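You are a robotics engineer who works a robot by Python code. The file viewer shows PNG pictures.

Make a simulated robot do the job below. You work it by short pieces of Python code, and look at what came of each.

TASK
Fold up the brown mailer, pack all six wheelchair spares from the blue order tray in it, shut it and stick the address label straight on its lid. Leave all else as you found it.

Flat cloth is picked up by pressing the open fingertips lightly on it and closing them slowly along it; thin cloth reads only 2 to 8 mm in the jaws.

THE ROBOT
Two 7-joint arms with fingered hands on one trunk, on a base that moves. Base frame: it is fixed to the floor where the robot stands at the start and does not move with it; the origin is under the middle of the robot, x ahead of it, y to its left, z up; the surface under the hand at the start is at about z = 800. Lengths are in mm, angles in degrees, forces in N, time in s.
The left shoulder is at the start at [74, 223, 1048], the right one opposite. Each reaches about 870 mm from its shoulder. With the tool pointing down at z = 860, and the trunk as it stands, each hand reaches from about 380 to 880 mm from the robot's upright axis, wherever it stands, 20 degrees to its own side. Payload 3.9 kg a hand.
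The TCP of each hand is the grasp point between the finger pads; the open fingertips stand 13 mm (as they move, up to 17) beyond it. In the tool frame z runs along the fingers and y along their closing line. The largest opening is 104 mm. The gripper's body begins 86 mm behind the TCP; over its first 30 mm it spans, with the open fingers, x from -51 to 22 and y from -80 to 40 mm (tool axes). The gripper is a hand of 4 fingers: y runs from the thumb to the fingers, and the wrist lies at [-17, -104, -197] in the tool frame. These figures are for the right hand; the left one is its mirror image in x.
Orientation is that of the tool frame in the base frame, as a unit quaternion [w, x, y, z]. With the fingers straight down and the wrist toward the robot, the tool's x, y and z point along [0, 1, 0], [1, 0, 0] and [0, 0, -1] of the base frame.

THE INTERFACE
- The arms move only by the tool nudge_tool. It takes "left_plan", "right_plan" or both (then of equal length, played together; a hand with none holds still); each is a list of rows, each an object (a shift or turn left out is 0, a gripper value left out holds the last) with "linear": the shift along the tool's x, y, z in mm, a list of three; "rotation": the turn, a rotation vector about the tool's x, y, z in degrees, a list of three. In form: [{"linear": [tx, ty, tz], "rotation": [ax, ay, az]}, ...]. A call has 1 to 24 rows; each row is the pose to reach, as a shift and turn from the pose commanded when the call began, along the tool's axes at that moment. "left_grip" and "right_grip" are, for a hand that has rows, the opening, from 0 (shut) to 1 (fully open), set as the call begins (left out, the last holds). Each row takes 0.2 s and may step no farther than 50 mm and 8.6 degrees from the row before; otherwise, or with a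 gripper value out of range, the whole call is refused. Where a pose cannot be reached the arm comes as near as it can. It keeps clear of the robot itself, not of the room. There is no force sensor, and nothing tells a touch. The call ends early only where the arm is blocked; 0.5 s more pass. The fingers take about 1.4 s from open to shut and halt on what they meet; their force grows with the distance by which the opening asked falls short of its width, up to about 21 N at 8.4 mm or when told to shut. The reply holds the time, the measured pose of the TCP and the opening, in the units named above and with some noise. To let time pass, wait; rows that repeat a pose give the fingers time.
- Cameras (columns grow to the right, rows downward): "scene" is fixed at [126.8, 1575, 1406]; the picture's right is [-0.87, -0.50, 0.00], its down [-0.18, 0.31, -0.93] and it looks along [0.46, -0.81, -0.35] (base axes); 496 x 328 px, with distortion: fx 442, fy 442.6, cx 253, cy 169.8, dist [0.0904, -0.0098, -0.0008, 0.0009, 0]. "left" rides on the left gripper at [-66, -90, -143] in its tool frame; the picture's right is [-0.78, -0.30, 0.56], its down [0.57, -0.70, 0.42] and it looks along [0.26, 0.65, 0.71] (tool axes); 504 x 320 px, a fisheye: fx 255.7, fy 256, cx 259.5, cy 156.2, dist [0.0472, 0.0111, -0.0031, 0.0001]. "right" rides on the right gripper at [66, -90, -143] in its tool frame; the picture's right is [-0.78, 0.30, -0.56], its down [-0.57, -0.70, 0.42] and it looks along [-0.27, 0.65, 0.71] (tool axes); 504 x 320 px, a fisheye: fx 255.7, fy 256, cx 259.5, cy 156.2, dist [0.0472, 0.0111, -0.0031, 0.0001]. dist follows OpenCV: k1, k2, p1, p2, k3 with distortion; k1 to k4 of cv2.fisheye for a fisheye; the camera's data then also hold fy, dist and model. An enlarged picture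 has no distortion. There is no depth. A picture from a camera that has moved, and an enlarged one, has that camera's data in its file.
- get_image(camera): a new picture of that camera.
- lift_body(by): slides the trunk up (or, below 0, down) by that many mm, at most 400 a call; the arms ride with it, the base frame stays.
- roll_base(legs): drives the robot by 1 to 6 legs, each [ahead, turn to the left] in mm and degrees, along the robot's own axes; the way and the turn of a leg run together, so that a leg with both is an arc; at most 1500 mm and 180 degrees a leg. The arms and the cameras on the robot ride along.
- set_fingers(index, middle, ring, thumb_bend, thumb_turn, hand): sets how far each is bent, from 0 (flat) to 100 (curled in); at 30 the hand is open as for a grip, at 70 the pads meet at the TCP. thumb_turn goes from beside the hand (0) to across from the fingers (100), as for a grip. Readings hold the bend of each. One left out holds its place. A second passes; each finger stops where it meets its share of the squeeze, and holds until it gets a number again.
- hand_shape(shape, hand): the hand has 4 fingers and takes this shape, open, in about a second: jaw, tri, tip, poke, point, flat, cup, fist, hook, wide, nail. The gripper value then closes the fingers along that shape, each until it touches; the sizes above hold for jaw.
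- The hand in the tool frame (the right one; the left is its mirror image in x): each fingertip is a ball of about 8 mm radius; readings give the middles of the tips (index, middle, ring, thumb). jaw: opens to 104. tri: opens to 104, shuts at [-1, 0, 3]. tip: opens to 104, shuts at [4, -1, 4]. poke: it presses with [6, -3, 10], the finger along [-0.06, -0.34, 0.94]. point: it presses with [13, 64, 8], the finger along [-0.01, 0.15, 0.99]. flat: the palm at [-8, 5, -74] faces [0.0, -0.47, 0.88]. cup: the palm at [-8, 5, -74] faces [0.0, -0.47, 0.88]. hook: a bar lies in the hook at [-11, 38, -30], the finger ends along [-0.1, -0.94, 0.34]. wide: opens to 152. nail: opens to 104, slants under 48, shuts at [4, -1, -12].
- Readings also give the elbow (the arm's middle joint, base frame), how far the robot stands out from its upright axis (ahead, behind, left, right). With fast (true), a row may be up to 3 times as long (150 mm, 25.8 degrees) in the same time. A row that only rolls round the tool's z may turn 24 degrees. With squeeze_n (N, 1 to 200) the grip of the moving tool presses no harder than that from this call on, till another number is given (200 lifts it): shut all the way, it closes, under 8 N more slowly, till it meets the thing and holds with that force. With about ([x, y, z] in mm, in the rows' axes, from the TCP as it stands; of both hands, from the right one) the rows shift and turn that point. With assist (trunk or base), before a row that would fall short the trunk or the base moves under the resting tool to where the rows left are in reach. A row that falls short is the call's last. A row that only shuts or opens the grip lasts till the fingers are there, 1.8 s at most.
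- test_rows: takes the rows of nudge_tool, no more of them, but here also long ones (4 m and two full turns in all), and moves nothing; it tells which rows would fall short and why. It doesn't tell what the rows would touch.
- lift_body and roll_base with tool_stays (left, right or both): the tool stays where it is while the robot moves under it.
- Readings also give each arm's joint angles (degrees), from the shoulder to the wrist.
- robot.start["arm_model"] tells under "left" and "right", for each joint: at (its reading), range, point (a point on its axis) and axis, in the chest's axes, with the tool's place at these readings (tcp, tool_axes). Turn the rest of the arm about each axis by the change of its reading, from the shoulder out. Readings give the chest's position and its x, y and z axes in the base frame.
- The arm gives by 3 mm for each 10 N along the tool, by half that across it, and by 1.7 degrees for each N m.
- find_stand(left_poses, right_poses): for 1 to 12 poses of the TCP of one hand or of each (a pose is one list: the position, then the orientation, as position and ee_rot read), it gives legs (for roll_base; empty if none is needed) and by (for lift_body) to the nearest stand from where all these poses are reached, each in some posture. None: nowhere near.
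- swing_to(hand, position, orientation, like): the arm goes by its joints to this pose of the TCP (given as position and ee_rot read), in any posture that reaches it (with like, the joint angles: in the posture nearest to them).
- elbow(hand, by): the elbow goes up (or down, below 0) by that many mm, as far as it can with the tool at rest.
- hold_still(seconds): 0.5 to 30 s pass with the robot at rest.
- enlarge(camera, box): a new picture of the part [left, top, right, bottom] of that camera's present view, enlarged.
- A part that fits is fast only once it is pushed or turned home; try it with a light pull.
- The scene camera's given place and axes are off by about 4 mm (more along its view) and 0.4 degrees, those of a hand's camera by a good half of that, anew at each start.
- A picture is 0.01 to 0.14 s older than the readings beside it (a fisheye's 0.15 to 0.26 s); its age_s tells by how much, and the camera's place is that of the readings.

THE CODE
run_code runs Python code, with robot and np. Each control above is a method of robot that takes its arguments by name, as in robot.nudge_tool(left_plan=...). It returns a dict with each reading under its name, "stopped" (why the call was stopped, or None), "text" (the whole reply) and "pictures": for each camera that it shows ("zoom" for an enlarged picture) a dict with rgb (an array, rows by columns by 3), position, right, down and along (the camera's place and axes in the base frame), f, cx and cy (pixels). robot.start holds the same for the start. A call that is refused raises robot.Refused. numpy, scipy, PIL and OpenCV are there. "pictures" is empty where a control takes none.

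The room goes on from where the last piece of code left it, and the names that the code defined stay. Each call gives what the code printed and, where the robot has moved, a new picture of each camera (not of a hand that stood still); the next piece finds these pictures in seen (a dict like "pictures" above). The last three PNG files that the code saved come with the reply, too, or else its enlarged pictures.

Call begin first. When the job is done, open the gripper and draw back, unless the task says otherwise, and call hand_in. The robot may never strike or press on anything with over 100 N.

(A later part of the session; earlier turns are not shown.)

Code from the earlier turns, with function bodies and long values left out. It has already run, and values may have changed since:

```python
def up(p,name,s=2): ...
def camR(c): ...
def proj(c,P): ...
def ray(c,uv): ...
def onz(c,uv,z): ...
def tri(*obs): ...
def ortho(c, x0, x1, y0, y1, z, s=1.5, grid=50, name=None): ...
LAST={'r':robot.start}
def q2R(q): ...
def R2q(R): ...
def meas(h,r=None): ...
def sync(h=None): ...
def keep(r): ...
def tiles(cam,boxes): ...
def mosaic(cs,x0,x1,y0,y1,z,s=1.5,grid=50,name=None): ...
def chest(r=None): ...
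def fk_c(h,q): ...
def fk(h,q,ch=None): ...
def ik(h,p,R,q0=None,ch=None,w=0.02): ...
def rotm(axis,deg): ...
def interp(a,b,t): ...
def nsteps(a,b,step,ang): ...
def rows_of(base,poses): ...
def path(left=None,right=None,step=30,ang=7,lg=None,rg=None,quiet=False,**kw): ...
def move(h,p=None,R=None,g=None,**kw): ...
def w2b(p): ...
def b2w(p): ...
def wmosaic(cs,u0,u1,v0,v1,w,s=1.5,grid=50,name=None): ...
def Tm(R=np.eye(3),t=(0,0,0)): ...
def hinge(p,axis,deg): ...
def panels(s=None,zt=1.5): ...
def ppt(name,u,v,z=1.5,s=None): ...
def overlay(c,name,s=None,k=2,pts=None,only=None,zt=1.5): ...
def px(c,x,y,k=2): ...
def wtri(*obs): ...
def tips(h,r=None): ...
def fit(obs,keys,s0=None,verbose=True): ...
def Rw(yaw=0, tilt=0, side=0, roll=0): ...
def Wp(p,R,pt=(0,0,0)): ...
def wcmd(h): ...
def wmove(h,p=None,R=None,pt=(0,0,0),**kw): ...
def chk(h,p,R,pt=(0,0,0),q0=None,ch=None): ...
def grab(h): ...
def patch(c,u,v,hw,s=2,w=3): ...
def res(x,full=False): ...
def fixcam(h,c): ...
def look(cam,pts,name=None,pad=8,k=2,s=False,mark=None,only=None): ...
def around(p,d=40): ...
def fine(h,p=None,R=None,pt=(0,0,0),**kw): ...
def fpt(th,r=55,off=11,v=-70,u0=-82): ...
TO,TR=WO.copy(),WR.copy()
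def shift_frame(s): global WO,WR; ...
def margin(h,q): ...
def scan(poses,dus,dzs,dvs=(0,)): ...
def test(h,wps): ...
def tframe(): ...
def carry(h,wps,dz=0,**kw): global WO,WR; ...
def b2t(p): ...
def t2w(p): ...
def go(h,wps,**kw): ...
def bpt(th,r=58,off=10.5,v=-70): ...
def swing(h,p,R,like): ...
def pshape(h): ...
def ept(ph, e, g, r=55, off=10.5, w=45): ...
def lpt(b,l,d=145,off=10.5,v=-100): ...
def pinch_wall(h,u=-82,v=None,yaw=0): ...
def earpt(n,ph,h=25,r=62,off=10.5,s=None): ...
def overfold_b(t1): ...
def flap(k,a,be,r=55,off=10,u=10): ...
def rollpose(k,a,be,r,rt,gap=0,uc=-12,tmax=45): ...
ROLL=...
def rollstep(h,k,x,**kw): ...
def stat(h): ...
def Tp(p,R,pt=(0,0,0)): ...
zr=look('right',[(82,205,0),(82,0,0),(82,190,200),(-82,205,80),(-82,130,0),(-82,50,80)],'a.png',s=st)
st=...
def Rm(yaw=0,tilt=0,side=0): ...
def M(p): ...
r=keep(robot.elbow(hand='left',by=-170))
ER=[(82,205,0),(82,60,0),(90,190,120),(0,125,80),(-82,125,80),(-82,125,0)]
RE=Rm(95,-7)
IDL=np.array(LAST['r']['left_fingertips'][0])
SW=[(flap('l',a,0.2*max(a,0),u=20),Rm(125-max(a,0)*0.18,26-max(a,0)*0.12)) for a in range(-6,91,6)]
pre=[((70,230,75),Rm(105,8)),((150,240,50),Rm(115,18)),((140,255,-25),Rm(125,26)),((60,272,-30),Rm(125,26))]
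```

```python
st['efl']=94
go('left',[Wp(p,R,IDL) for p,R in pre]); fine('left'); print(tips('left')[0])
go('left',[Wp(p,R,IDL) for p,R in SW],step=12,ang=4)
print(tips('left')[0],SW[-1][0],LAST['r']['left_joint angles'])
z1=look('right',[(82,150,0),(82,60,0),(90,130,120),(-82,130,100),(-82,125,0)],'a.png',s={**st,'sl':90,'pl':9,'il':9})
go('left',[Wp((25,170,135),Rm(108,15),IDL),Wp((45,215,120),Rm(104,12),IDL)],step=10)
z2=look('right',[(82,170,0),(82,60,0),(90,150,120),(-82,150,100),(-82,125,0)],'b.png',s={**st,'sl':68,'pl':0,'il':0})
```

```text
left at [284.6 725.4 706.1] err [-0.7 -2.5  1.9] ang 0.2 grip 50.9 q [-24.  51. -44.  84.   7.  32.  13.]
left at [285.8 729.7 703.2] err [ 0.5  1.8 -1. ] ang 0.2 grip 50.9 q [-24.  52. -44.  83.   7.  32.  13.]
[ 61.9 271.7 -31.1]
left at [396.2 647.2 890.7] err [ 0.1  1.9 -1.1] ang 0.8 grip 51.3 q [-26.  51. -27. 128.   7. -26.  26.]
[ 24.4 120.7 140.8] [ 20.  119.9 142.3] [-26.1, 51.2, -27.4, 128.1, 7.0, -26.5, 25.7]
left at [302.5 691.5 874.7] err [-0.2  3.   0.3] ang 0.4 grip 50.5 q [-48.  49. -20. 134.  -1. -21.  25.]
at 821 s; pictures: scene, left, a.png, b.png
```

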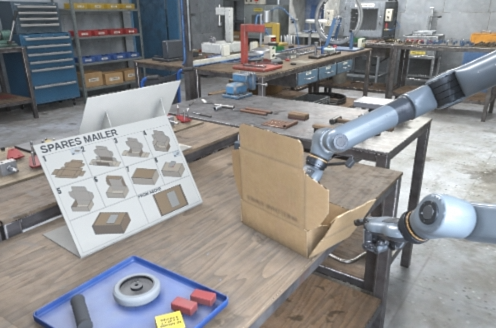

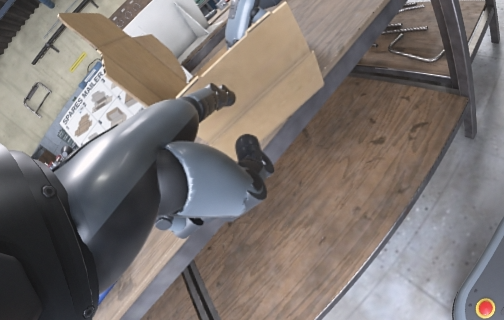

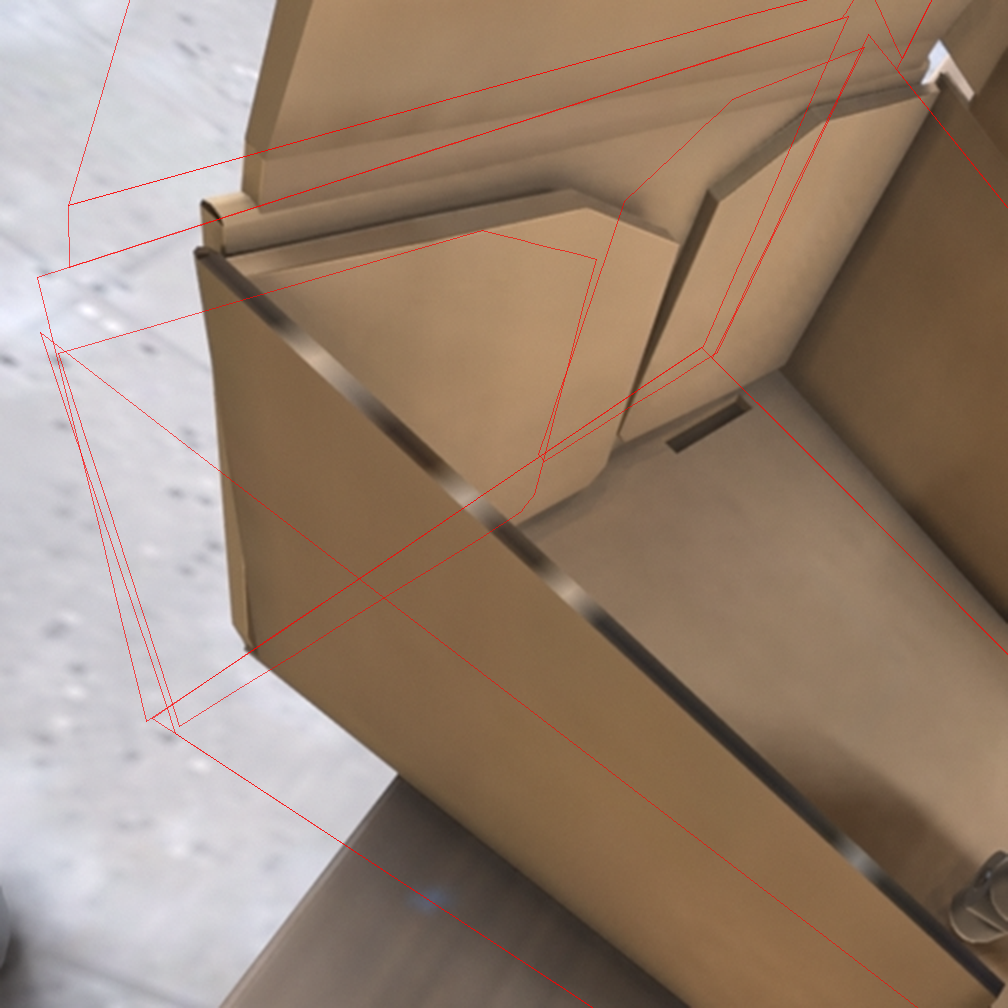

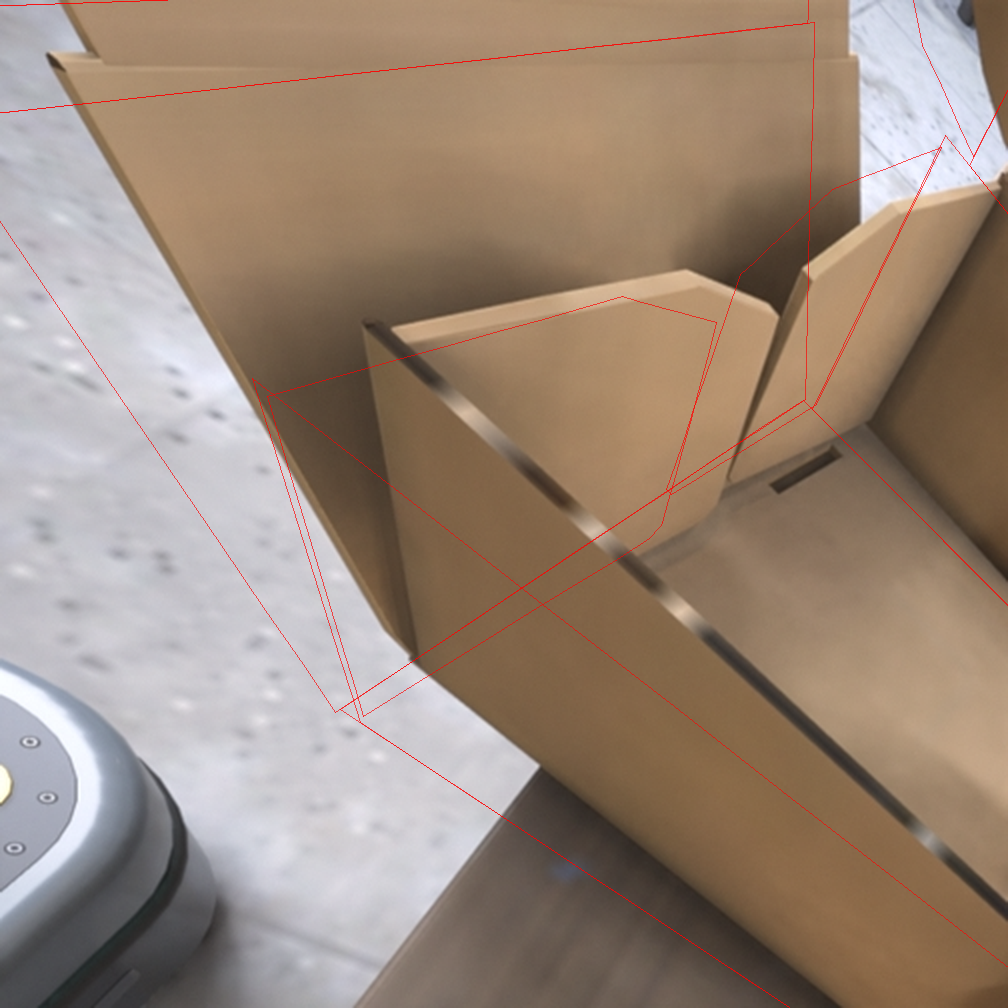

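```python
o=[(z2,837,450,'base',60,121.5,3),(z2,775,488,'base',27,121.5,3),(z2,370,323,'f',-160,125,1.5),(z2,413,658,'base',-82,126,1.5),(z2,55,60,'sl',-83,207,1.5),(z2,857,58,'sl',83,207,3),(z2,805,272,'ebl',142,202.5,1.5),(z2,690,278,'efl',-154.5,177,1.5),(z2,866,424,'base',80.5,123,3)]
st=shift_frame(fit(o,['u','v','yaw','f','b','sl','ebl','efl'],{**st,'sl':55}))
print(tips('right'),b2w(chest()[0]),tips('left')[0])
go('left',[Wp((80,270,130),Rm(104,15),IDL)])
keep(robot.hand_shape(shape='wide',hand='left')); keep(robot.hand_shape(shape='jaw',hand='left')); keep(robot.hold_still(seconds=1)); print(LAST['r']['left_fingertips'],tips('left'))
ROLL2=[(48,0,66,40,45),(62,6,66,42,40),(76,12,66,45,35),(88,19,66,48,28)]+ROLL[2:]
RP_=[rollpose('l',*x,uc=-20) for x in ROLL2]
print(RP_[0][0])
test('left',[Wp(p,R) for p,R,g,t in RP_])
```

```text
{'u': 5.7, 'v': -4.6, 'yaw': -4.5, 'f': 86.6, 'b': 86.1, 'sl': 60.5, 'ebl': 89.2, 'efl': 92.4} res [0.5 0.7 0.4 1.5 1.1 1.3 0.  0.4 1. ]
box in table frame [  8.5 122.1   0. ] yaw 76.9
[[ -14.2   -5.    10.3]
 [ -12.6  -28.1   10.9]
 [ -10.3  -51.8   18.1]
 [-131.9  -24.5   26.3]] [-240.5  559.7  508.2] [ 25.8 223.9 118.4]
left at [281.6 763.7 879.6] err [-0.9  0.9 -0.2] ang 0.2 grip 50.5 q [-60.  61.  -9. 129.   7.  -0.  25.]
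[[-13.2, 59.3, 2.7], [11.4, 60.3, 4.0], [35.3, 60.0, 0.5], [0.0, -59.6, -0.1]] [[ 92.3 298.6  93. ]
 [115.9 291.4  91.9]
 [139.4 286.8  95.2]
 [132.8 407.6  64.9]]
[-20.  282.2  67.4]
every row is in reach
left fingertips at the last pose, as now bent (base frame): [[504.0, 531.0, 821.0], [512.0, 552.0, 819.0], [520.0, 575.0, 823.0], [395.0, 580.0, 831.0]]
at 829 s; pictures: scene, left
```

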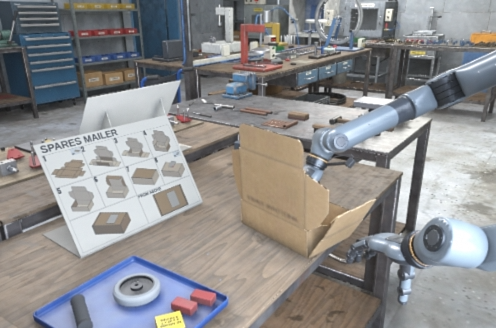

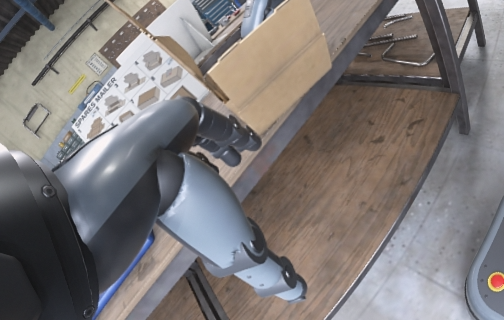

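```python
p,R,g,t=RP_[0]
go('left',[Wp(p,R)]); fine('left')
for x in ROLL2[1:8]: rollstep('left','l',x,uc=-22)
ER5=[(82,140,0),(82,20,0),(82,80,130),(-82,140,100),(-82,130,0),(-82,50,110)]
zr=look('right',ER5,'a.png',s={**st,'sl':90,'pl':35,'il':35}); print(LAST['r']['left_joint angles'])
```

```text
left at [300.8 610.8 868.4] err [-1.5  0.6  1.3] ang 0.1 grip 96.7 q [-56.  11. -26. 116.  -7.  22.  -2.]
left at [301.8 611.6 866.1] err [-0.5  1.4 -1. ] ang 0.2 grip 96.7 q [-56.  11. -26. 115.  -7.  22.  -2.]
(62, 6) err [ 1.  -0.1 -1.4] ang 0.3 mid [ -9.6 201.5 133. ] th [-21.1 289.4  51.3] want [202.3 134.6]
(76, 12) err [ 1.  -0.6 -2. ] ang 0.2 mid [-10.1 160.9 147.9] th [-21.2 244.9  66.4] want [160.8 150.2]
(88, 19) err [ 1.1  1.1 -1.7] ang 0.1 mid [ -9.9 123.1 149.8] th [-21.6 204.2  70.7] want [120.6 152.9]
(90, 32) err [ 0.3  1.1 -1.4] ang 0.1 mid [-10.6 101.  146. ] th [-22.4 183.2  66.4] want [100.1 148. ]
(90, 45) err [ 1.7  1.5 -0.2] ang 0.3 mid [ -8.9  87.4 139.4] th [-20.7 157.9  70.1] want [ 86.2 140.2]
(90, 58) err [ 1.1 -0.4 -0.3] ang 0.2 mid [ -9.5  75.5 128.1] th [-21.3 141.4  62.5] want [ 74.4 129.6]
(90, 70) err [-0.8 -1.3 -0.7] ang 0.1 mid [-12.3  63.6 116.7] th [-22.4 138.7  64.1] want [ 65.9 117.7]
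[-27.2, -1.1, -23.7, 110.9, -12.9, -14.1, 3.8]
at 849 s; pictures: scene, left, a.png
```

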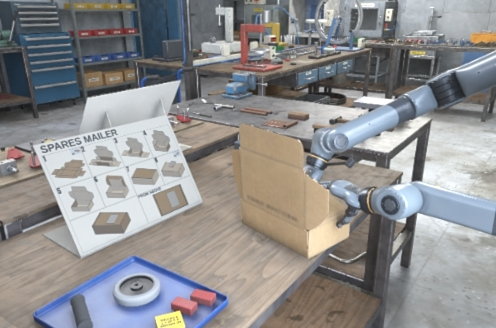

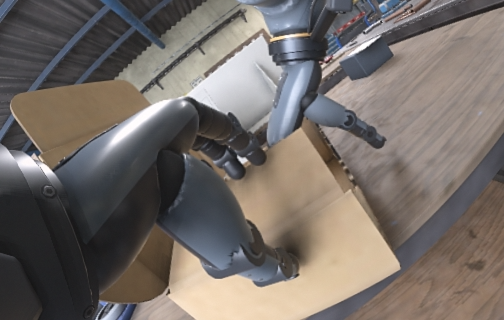

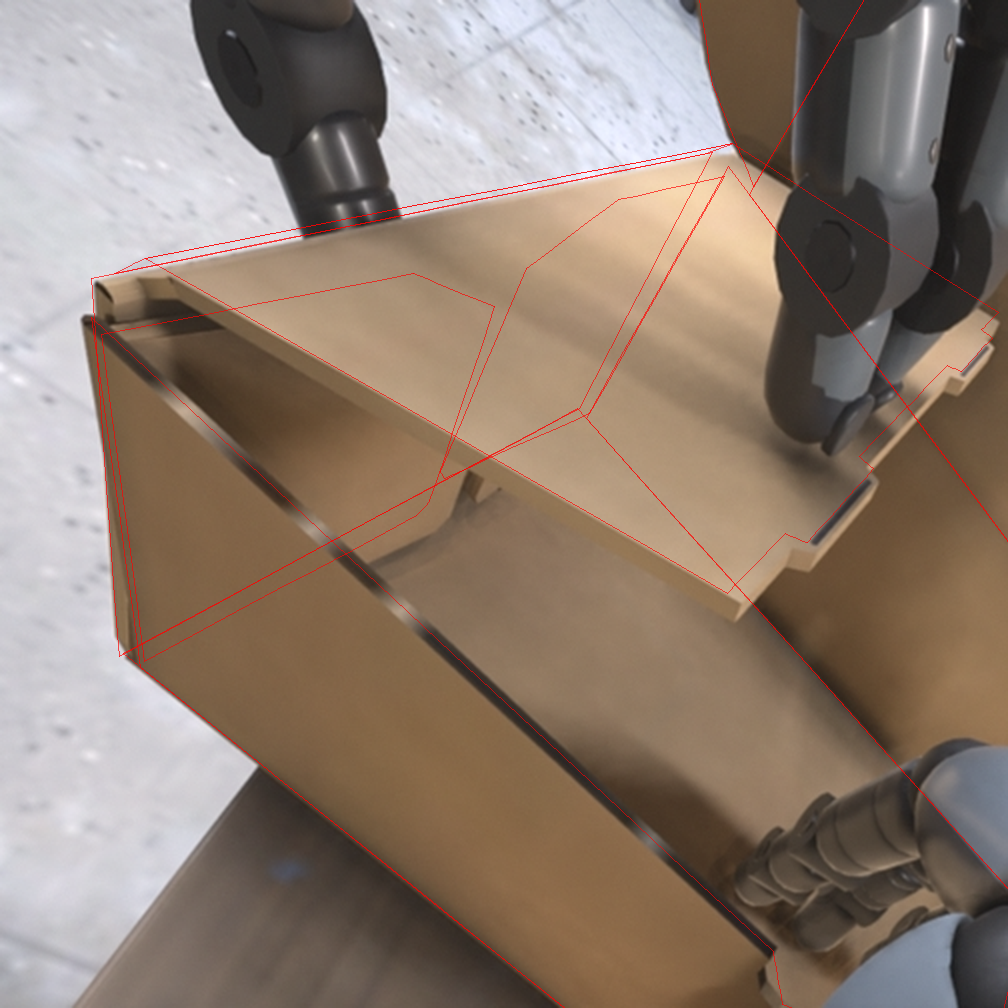

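```python
for x in ROLL2[8:15]: rollstep('left','l',x,uc=-22)
ER7=[(82,140,0),(82,70,0),(82,120,90),(-82,130,85),(-60,80,0)]
zr=look('right',ER7,'a.png')
wmove('left',(-22,118,35),Rm(90,1),g=0.2,step=3,ang=2,quiet=True); stat('left')
wmove('left',(-22,122,36),Rm(90,8),g=0,squeeze_n=200,step=3,ang=2,quiet=True); keep(robot.hold_still(seconds=0.5)); stat('left')
wmove('left',(-22,124,37),Rm(90,15),g=0,step=2,ang=2,quiet=True); keep(robot.hold_still(seconds=1)); stat('left')
zr=look('right',ER7,'b.png')
```

```text
(90, 82) err [ 0.1 -1.7 -2.5] ang 0.3 mid [-11.4  59.7 101.2] th [-21.7 137.3  60.9] want [ 59.9 104.4]
(90, 94) err [-1.  -1.2 -1.1] ang 0.3 mid [-12.5  56.5  88.8] th [-22.8 138.4  58.1] want [56.8 90.1]
(90, 106) err [ 0.2 -0.2  1.5] ang 0.4 mid [-11.3  60.1  77.5] th [-22.3 136.   57.7] want [57.7 75.9]
(90, 118) err [-0.9  0.  -0.8] ang 0.3 mid [-11.5  63.   60.2] th [-23.2 137.7  51. ] want [61.3 62.4]
(90, 130) err [-0.   0.5 -1.1] ang 0.3 mid [-10.8  69.3  48.5] th [-22.2 137.7  47.7] want [67.5 50.1]
(90, 142) err [ 0.6  0.2 -1.6] ang 0.2 mid [-10.2  78.4  39.6] th [-21.  136.9  39.6] want [76.4 40.4]
(90, 154) err [-0.7  2.6 -0.5] ang 0.2 mid [-12.4  93.5  33.6] th [-22.5 137.2  36.9] want [86.8 32.9]
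err [-0.3  0.2 -0.7] ang 0.3 grip 24.3
[[-29.9  98.4  30.9]
 [-11.3  97.6  31.8]
 [  8.1  97.9  34.6]
 [-21.9 137.5  31.3]]
err [-0.1  0.4 -1.1] ang 0.5 grip 18.4
[[-30.5 106.9  34.2]
 [-10.7 105.7  34.2]
 [  9.6 105.1  37.5]
 [-21.8 136.2  32. ]]
err [ 0.3  0.8 -2.3] ang 0.3 grip 15.9
[[-29.9 112.6  34.5]
 [-10.6 112.2  35.8]
 [  9.4 111.5  39.2]
 [-20.2 137.1  30.7]]
at 870 s; pictures: scene, left, a.png, b.png
```

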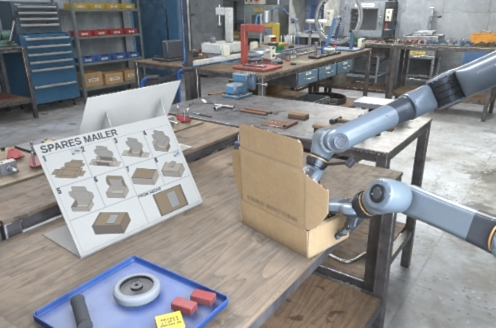

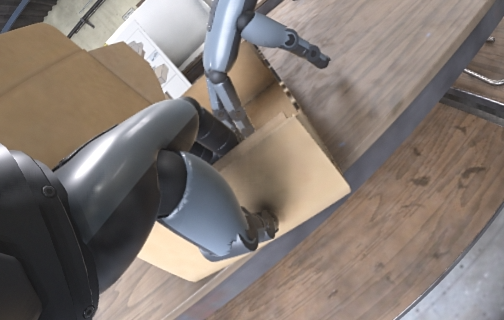

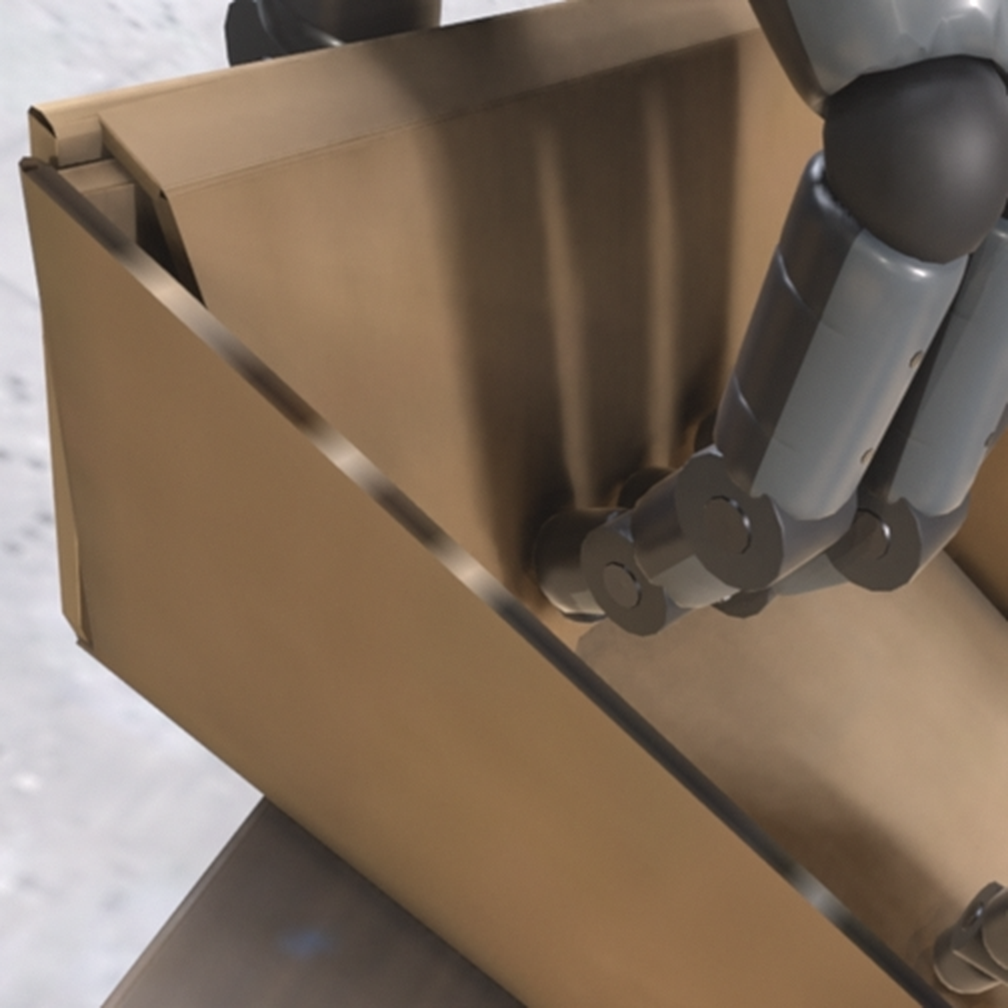

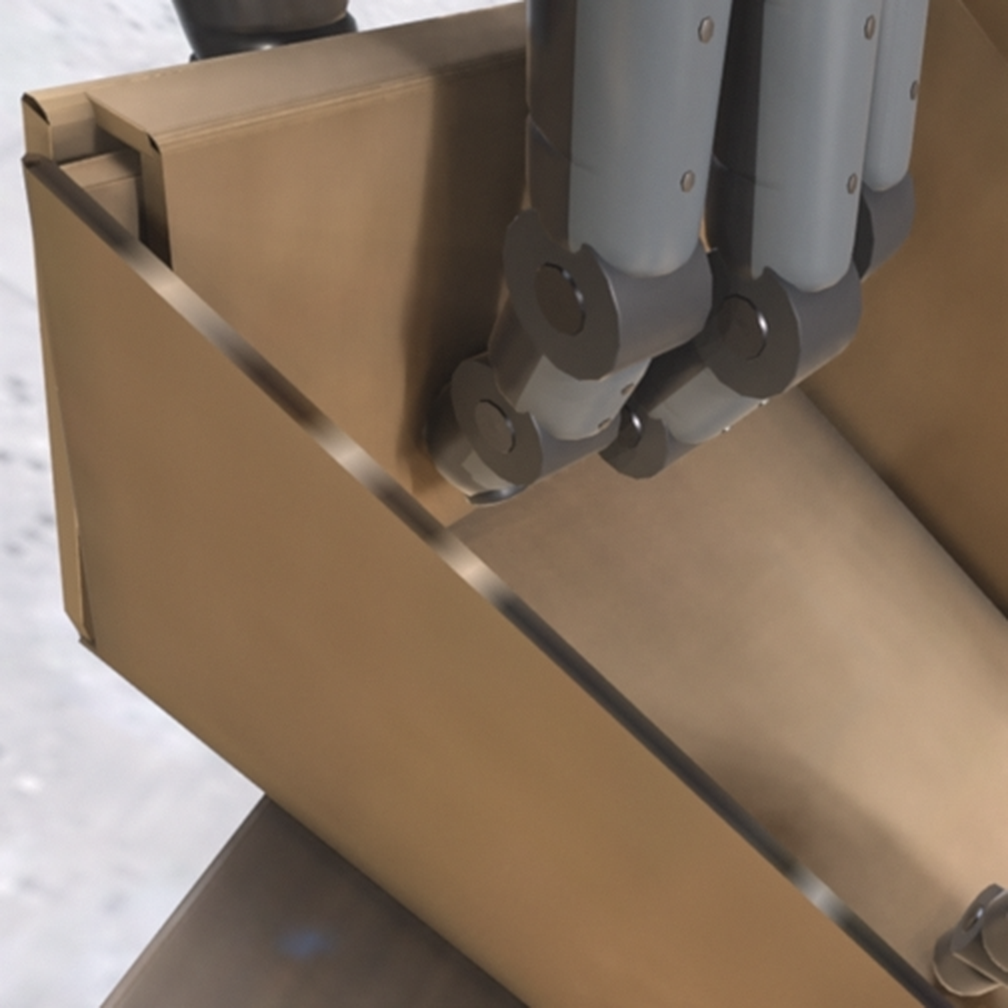

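```python
wmove('left',(-22,125.5,38),Rm(90,21),g=0,step=2,ang=2,quiet=True); keep(robot.hold_still(seconds=1.5)); stat('left')
print(LAST['r']['left_fingertips'],LAST['r']['left_bend'])
zr=look('right',ER7,'b.png')
```

```text
err [ 1.8 -1.6 -2.4] ang 0.5 grip 9.5
[[-28.6 113.6  36.4]
 [ -8.7 113.7  36. ]
 [ 11.3 112.5  40.2]
 [-20.6 134.   29.4]]
[[-8.4, 9.9, 2.8], [11.5, 9.7, 3.2], [31.5, 12.3, -0.3], [-0.4, -11.6, 2.3]] [70.0, 69.0, 68.0, 66.0, 100.0]
at 876 s; pictures: scene, left, b.png
```

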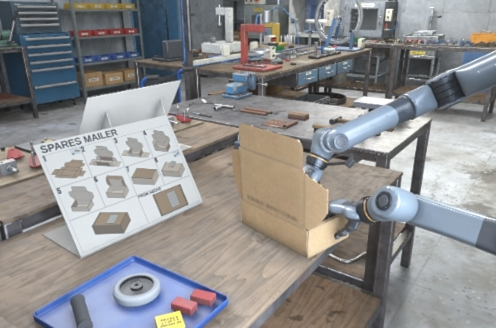

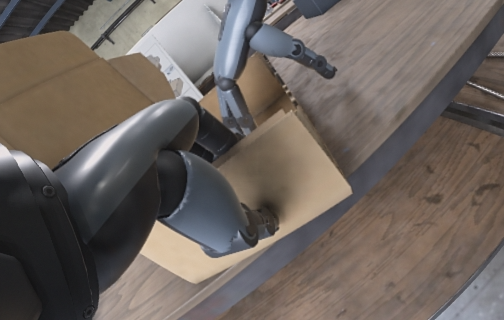

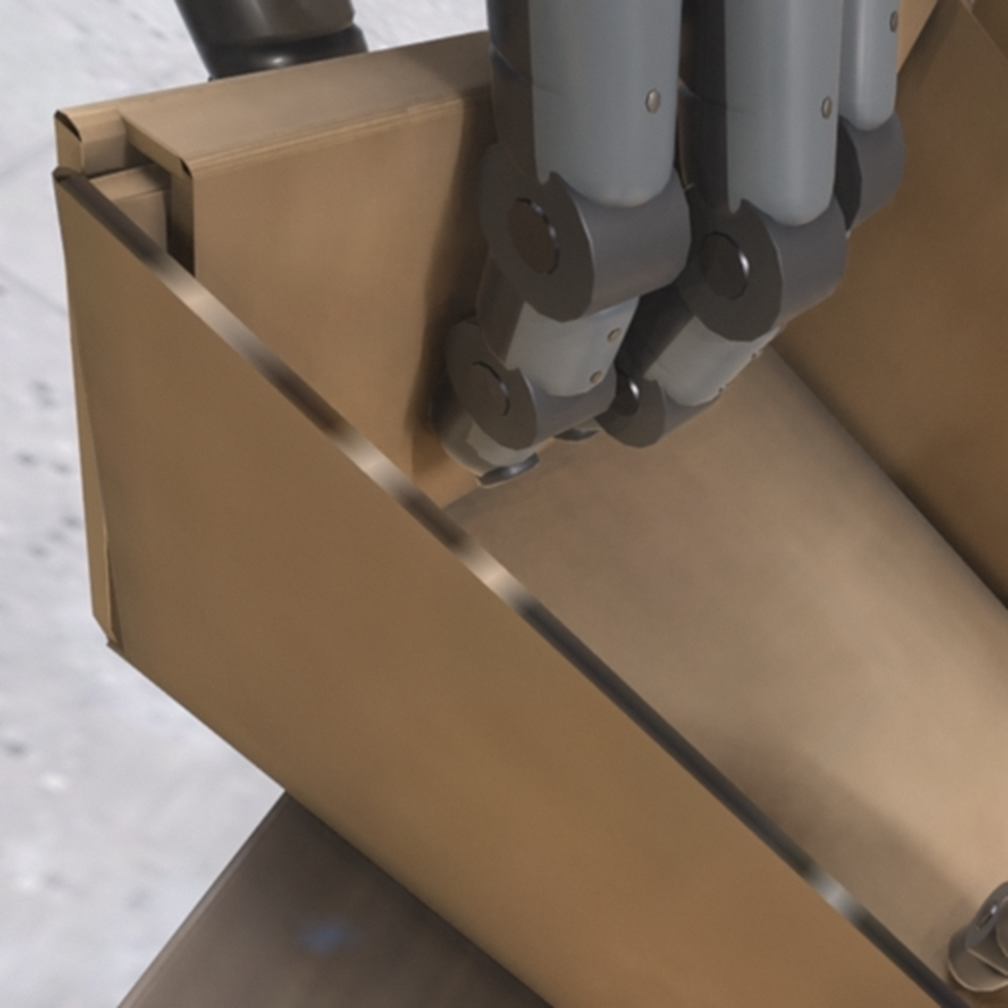

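```python
wmove('left',(-21,123,34),Rm(90,4),g=0,step=2,ang=2,quiet=True); keep(robot.hold_still(seconds=0.5)); stat('left')
move('left',g=0.25,quiet=True); keep(robot.hold_still(seconds=1.5)); stat('left')
wmove('left',(-21,123,130),Rm(90,4),g=0.35,step=15)
wmove('right',wcmd('right')[0]+[0,0,25],step=10); 
go('right',[Wp((-75,-35,130),Rw(0,-8)),Wp((-60,-70,130),Rw(15,-10))]); sync()
st.update(sl=90,pl=90,il=90,efl=90,ebl=90,f=87,b=87)
zr=look('right',[(82,130,0),(82,130,85),(-82,130,0),(-82,130,85),(0,80,0)],'a.png',s=st)
zr2=look('right',[(70,125,0),(-70,125,0),(0,110,15)],'b.png',s=False,pad=4)
```

```text
err [-0.2 -0.2  0.1] ang 0.2 grip 8.2
[[-28.  114.6  30.9]
 [-11.5 113.1  32.6]
 [  8.9 112.1  35.6]
 [-20.5 133.6  31.4]]
err [ 1.  -0.3 -2.4] ang 0.3 grip 25.0
[[-29.3 102.8  28.7]
 [ -9.  102.2  28.7]
 [ 11.6 101.6  33. ]
 [-20.1 144.8  27.3]]
left at [455.3 559.8 928.4] err [ 2.4  1.3 -1.3] ang 0.4 grip 35.2 q [ -7.  17. -31. 123.  -3. -70.  22.]
right at [570.3 459.2 837.8] err [-0.7 -0.   2. ] ang 0.3 grip 94.0 q [ 58.  22. -76.  66.  79. -44. -33.]
right at [622.2 460.9 932. ] err [-1.2  1.   2.3] ang 0.4 grip 94.0 q [ 73.  10. -65.  38.  95. -66. -60.]
at 894 s; pictures: scene, right, left, a.png, b.png
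```

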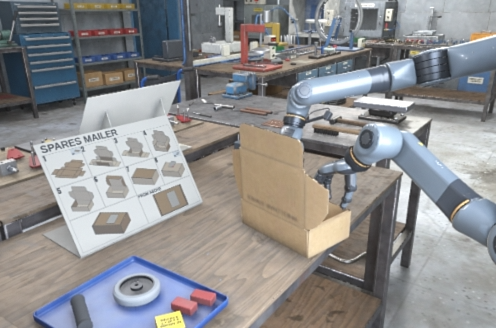

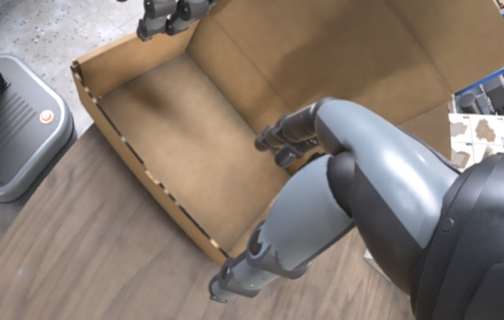

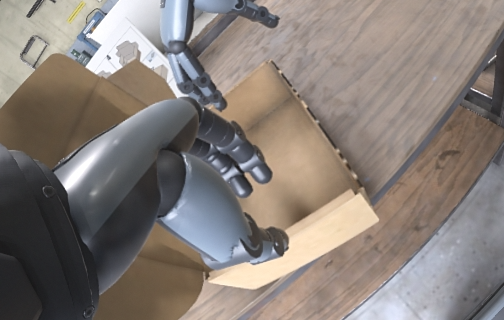

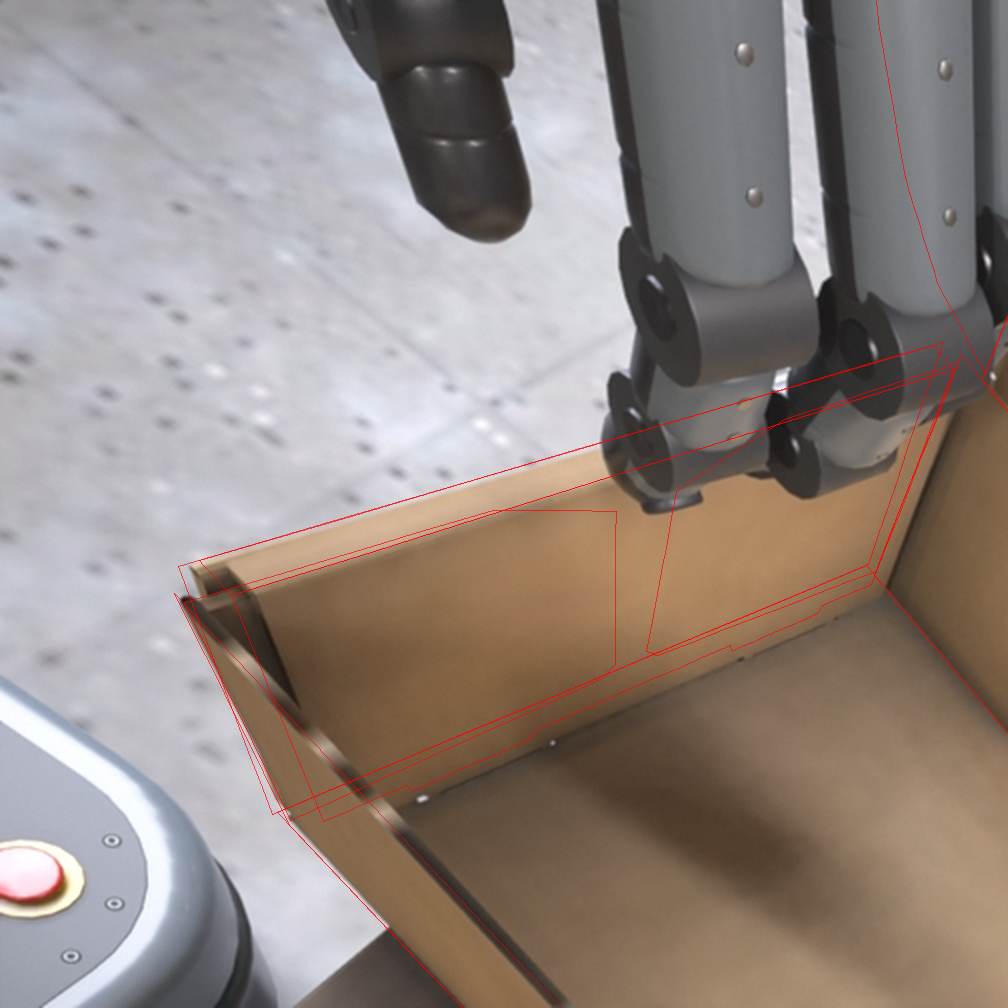

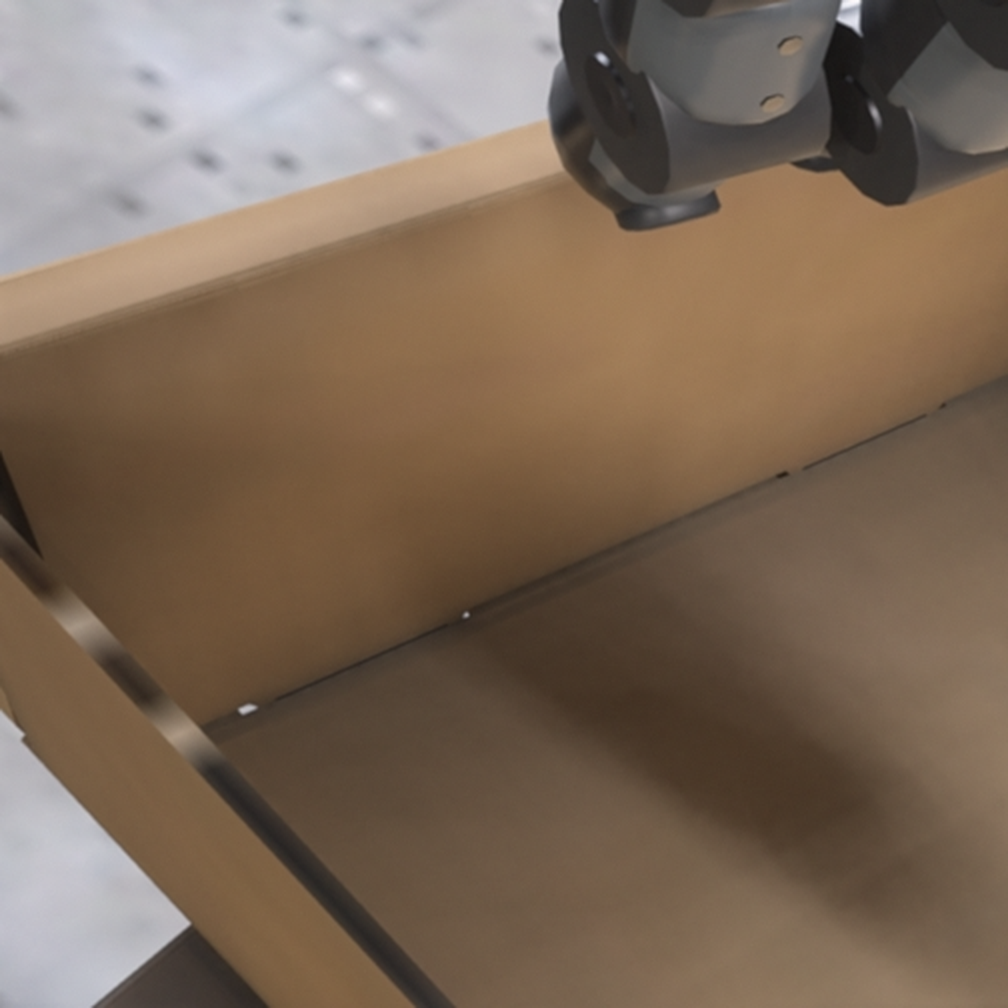

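```python
import inspect
from PIL import Image
for c in ['scene','left','right']:
    p=robot.get_image(camera=c)['pictures'][c]
    Image.fromarray(p['rgb']).resize((p['rgb'].shape[1]*2,p['rgb'].shape[0]*2),Image.LANCZOS).save(c+'.png')
```

```text
at 897 s; pictures: scene.png, left.png, right.png
```

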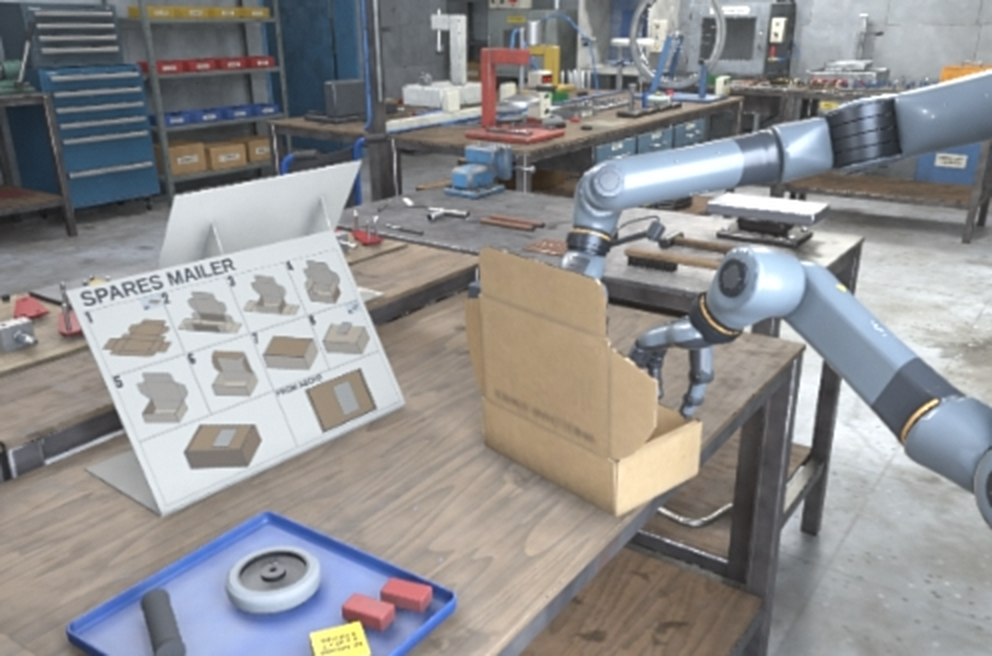

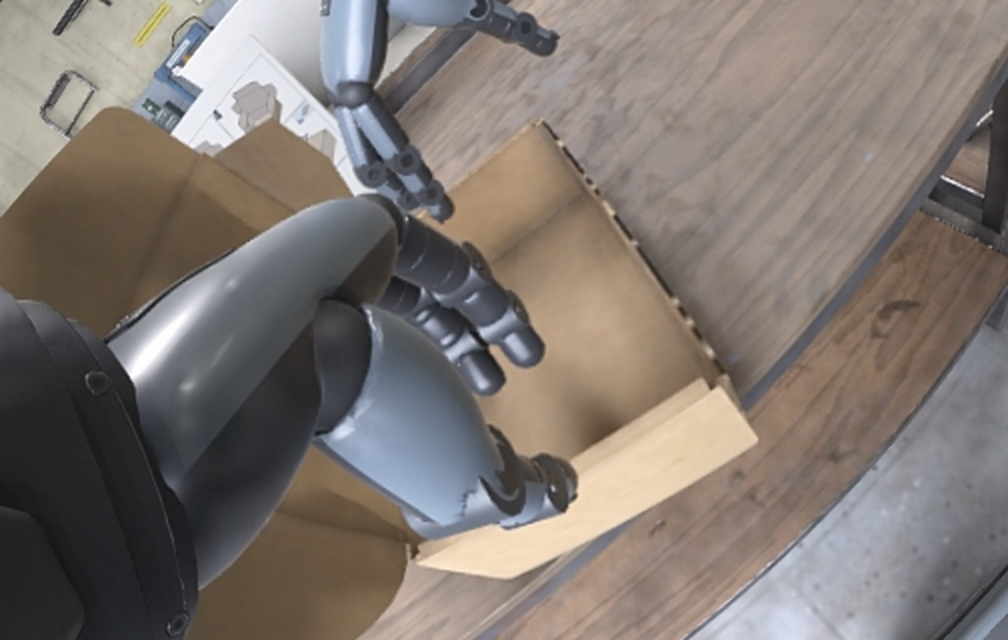

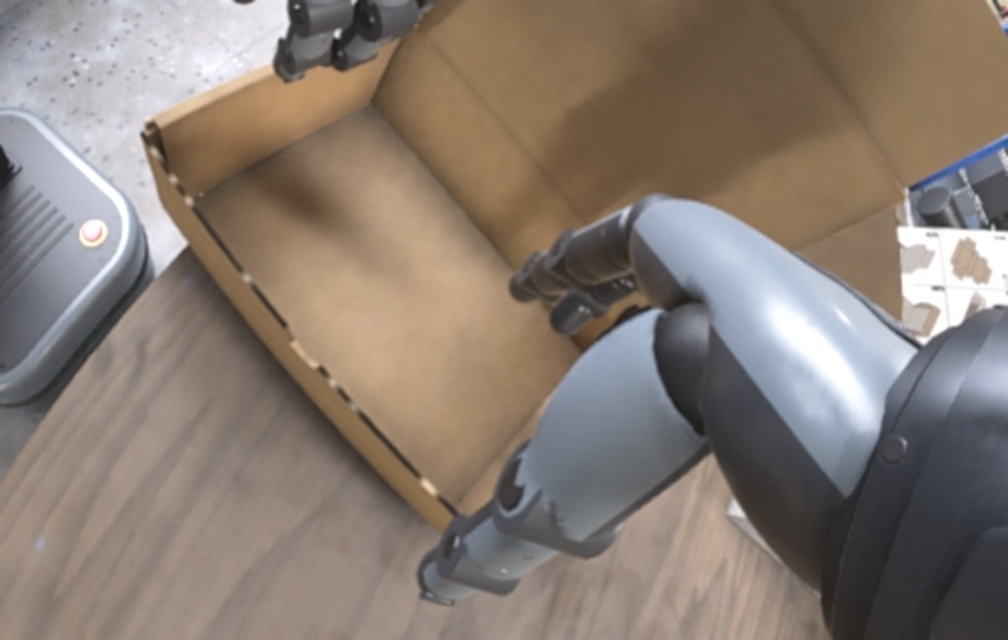

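```python
sync('left'); sync('right')
p,R=wcmd('right'); print(b2t(p))
go('right',[Wp(p+[-30,0,50],R),Tp((0,-120,200),Rw(60,-5)),Tp((-80,-230,210),Rw(25,0))],step=40)
q=LAST['r']['left_joint angles']
for (u,v,y) in [(8.5,122,77),(40,122,60),(40,122,30),(35,125,0),(35,125,-10)]:
    O=TO+TR@[u,v,0]; Rr=TR@rotm([0,0,1],y)
    qq,e1,e2=ik('left',O+Rr@np.array([-12,125,48.]),Rr@Rm(90,0),q0=q); q=qq; print((u,v,y),np.round(qq),round(e1,1),round(e2,1),b2t(b2w(fk('left',qq,None)[2][3])).round())
print([b2t(b2w(x)).round() for x in fk('left',q,None)[2]])
```

```text
[ 61.8  48.6 132.3]
right at [ 456.1  198.2 1007.9] err [ 1.8  1.  -1.8] ang 0.3 grip 94.0 q [ 32.  89. -56. 130.  48. -38.  43.]
(8.5, 122, 77) [ -8.  17. -31. 112.  -3. -61.  23.] 0.0 0.0 [-535.  308.  225.]
(40, 122, 60) [  1.  28. -27. 107.  24. -57.   3.] 0.0 0.0 [-485.  361.  245.]
(40, 122, 30) [ 14.  33. -20.  92.  60. -65. -43.] 0.0 0.0 [-416.  382.  274.]
(35, 125, 0) [ 39.  28. -21.  53.  75. -81. -86.] 0.0 0.0 [-302.  338.  329.]
(35, 125, -10) [  58.   24.  -37.   21.   90.  -81. -106.] 2.6 1.1 [-241.  286.  394.]
[array([-518.,  168.,  507.]), array([-500.,  234.,  516.]), array([-427.,  257.,  476.]), array([-241.,  286.,  394.]), array([-141.,  306.,  347.]), array([ 73., 349., 247.]), array([ 68., 316., 203.])]
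at 903 s; pictures: scene, right
```

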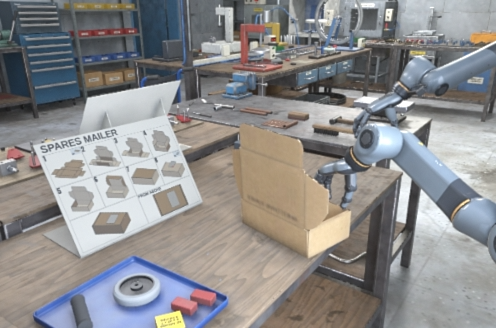

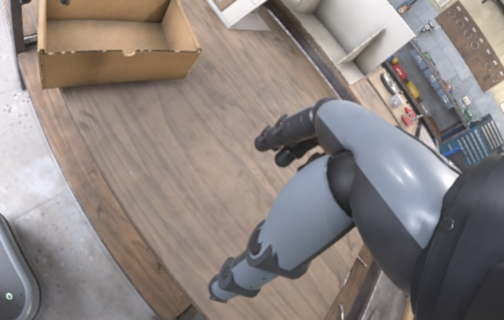

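```python
wmove('left',(-12,124,100),Rm(90,0),g=0.35,step=20)
wmove('left',(-12,124,48),Rm(90,0),step=15)
print(tips('left'))
move('left',g=0,squeeze_n=18); keep(robot.hold_still(seconds=0.5)); print(tips('left'))
u0,y0=tframe(); print(u0,y0)
carry('left',[(30,122,75),(30,122,50),(25,122,25),(20,122,5)],dz=0,step=10,ang=3)
stat('left')
```

```text
left at [452.9 567.5 899.9] err [-1.9  0.2  0.2] ang 0.4 grip 35.2 q [ -7.  18. -30. 119.  -1. -69.  22.]
left at [454.6 566.5 847.7] err [-0.2 -0.8  0. ] ang 0.4 grip 35.2 q [ -8.  17. -31. 111.  -2. -61.  22.]
[[-21.9  97.8  44.3]
 [ -1.5  98.9  43.5]
 [ 19.   97.3  47.3]
 [-12.3 151.2  44.5]]
left at [454.4 566.6 847.9] err [-0.4 -0.7  0.2] ang 0.4 grip 4.1 q [ -8.  17. -31. 112.  -2. -61.  22.]
[[-20.5 114.1  44.2]
 [ -1.7 115.1  45.4]
 [ 17.4 115.1  47.5]
 [-12.2 135.3  44.4]]
[  8.5 122.1   0. ] 76.9
left at [575.1 660.8 848.1] err [-1.6 -1.3  0.4] ang 0.5 grip 4.0 q [ 32.  38. -29.  70.  83. -73. -74.]
err [-1.6 -1.3  0.4] ang 0.5 grip 4.0
[[-21.2 112.3  43.8]
 [ -2.1 115.1  45.2]
 [ 15.6 118.3  48.4]
 [-12.9 134.1  44.8]]
at 918 s; pictures: scene, left
```

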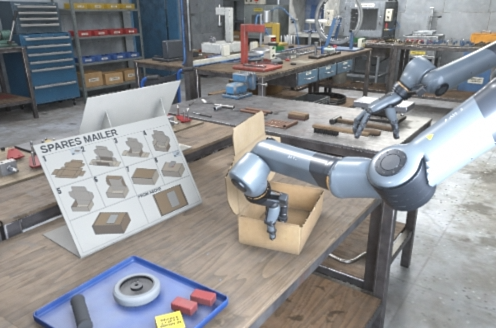

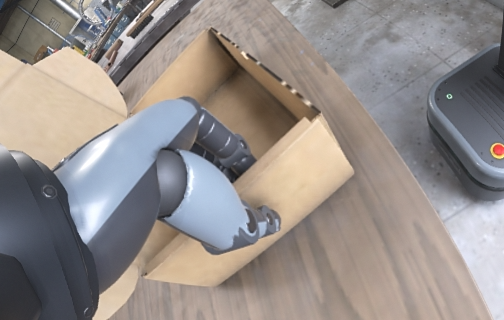

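```python
B8=[(a,b,c) for a in(-90,90) for b in(-135,135) for c in(0,85)]
zr=look('right',B8,'a.png',s=st,pad=15)
zs=look('scene',B8,'b.png',s=st,pad=15)
```

```text
at 922 s; pictures: a.png, b.png
```

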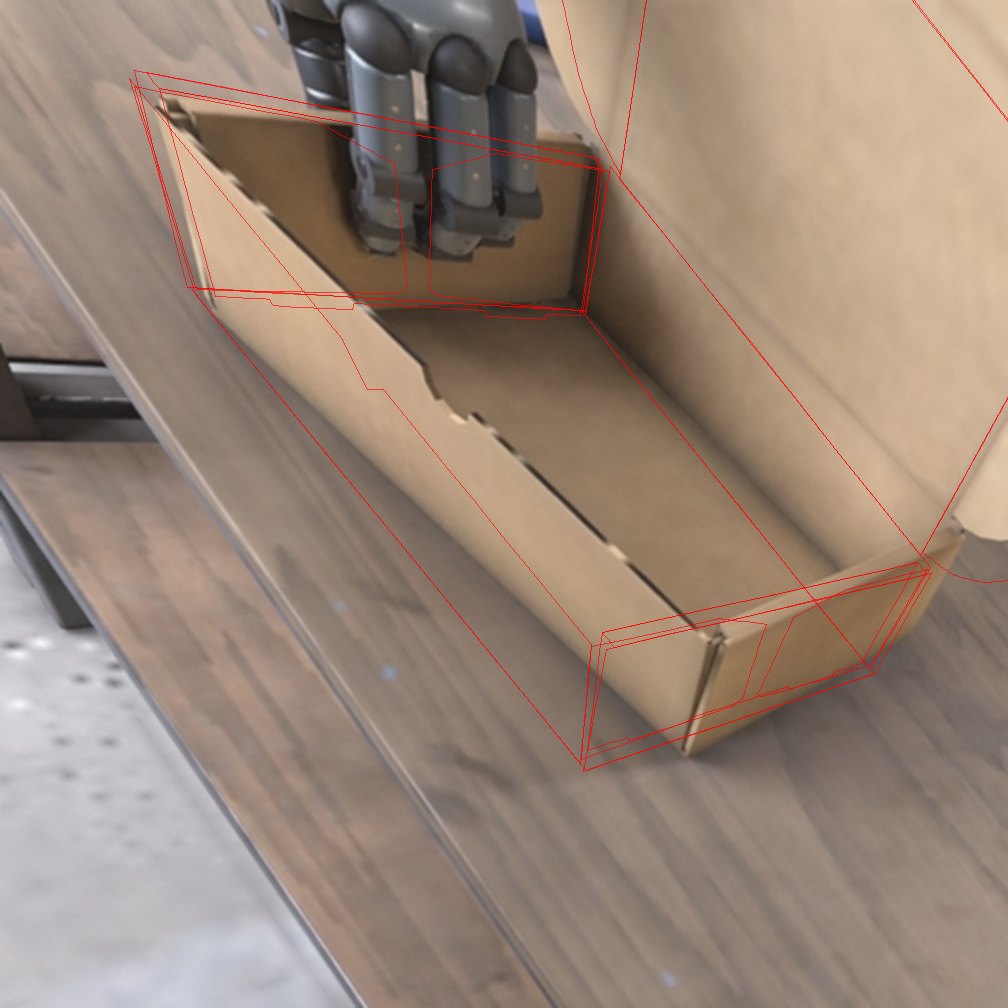

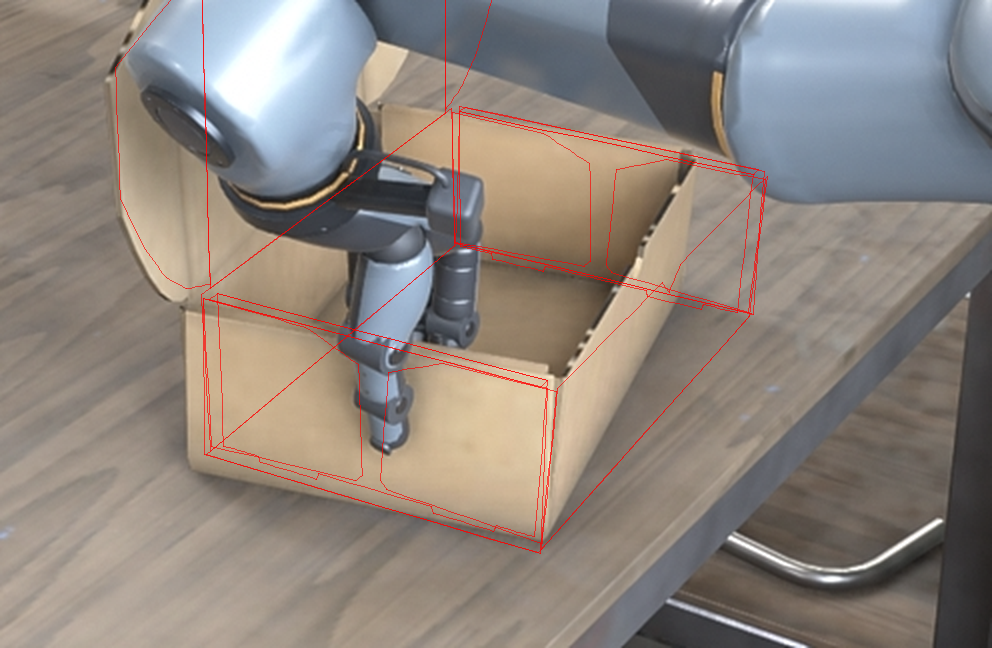

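```python
carry('left',[(5,128,-3)],dz=0,step=10,ang=3)
move('left',g=0.3,squeeze_n=200); keep(robot.hold_still(seconds=0.5))
p,R=wcmd('left'); wmove('left',p+[0,0,60],step=15); wmove('left',p+[-40,0,100],step=20)
go('left',[Tp((-70,290,190),Rm(45,0)),Tp((-80,330,200),Rm(15,0))],step=40)
zr=look('right',B8,'a.png',s=st,pad=25)
zl=look('left',B8,'b.png',s=st,pad=25)
zs=look('scene',B8,'c.png',s=st,pad=15)
```

```text
left at [577.9 668.7 848.3] err [-1.8 -1.1  0.6] ang 0.6 grip 2.6 q [ 36.  36. -30.  62.  86. -78. -84.]
left at [577.6 668.5 848.2] err [-2.1 -1.3  0.5] ang 0.5 grip 29.5 q [ 36.  36. -30.  62.  86. -78. -84.]
left at [578.3 670.2 909.8] err [-1.4  0.4  2.1] ang 0.4 grip 29.4 q [ 35.  41. -27.  73.  87. -83. -76.]
left at [538.4 674.4 949.7] err [-1.8 -1.3  2. ] ang 0.4 grip 29.4 q [ 28.  49. -24.  90.  90. -83. -68.]
left at [506.8 754.2 998. ] err [-1.2 -0.4 -1.7] ang 0.7 grip 29.4 q [ -5.  56.  -6. 125.  45. -64.  18.]
at 937 s; pictures: scene, left, a.png, b.png, c.png
```

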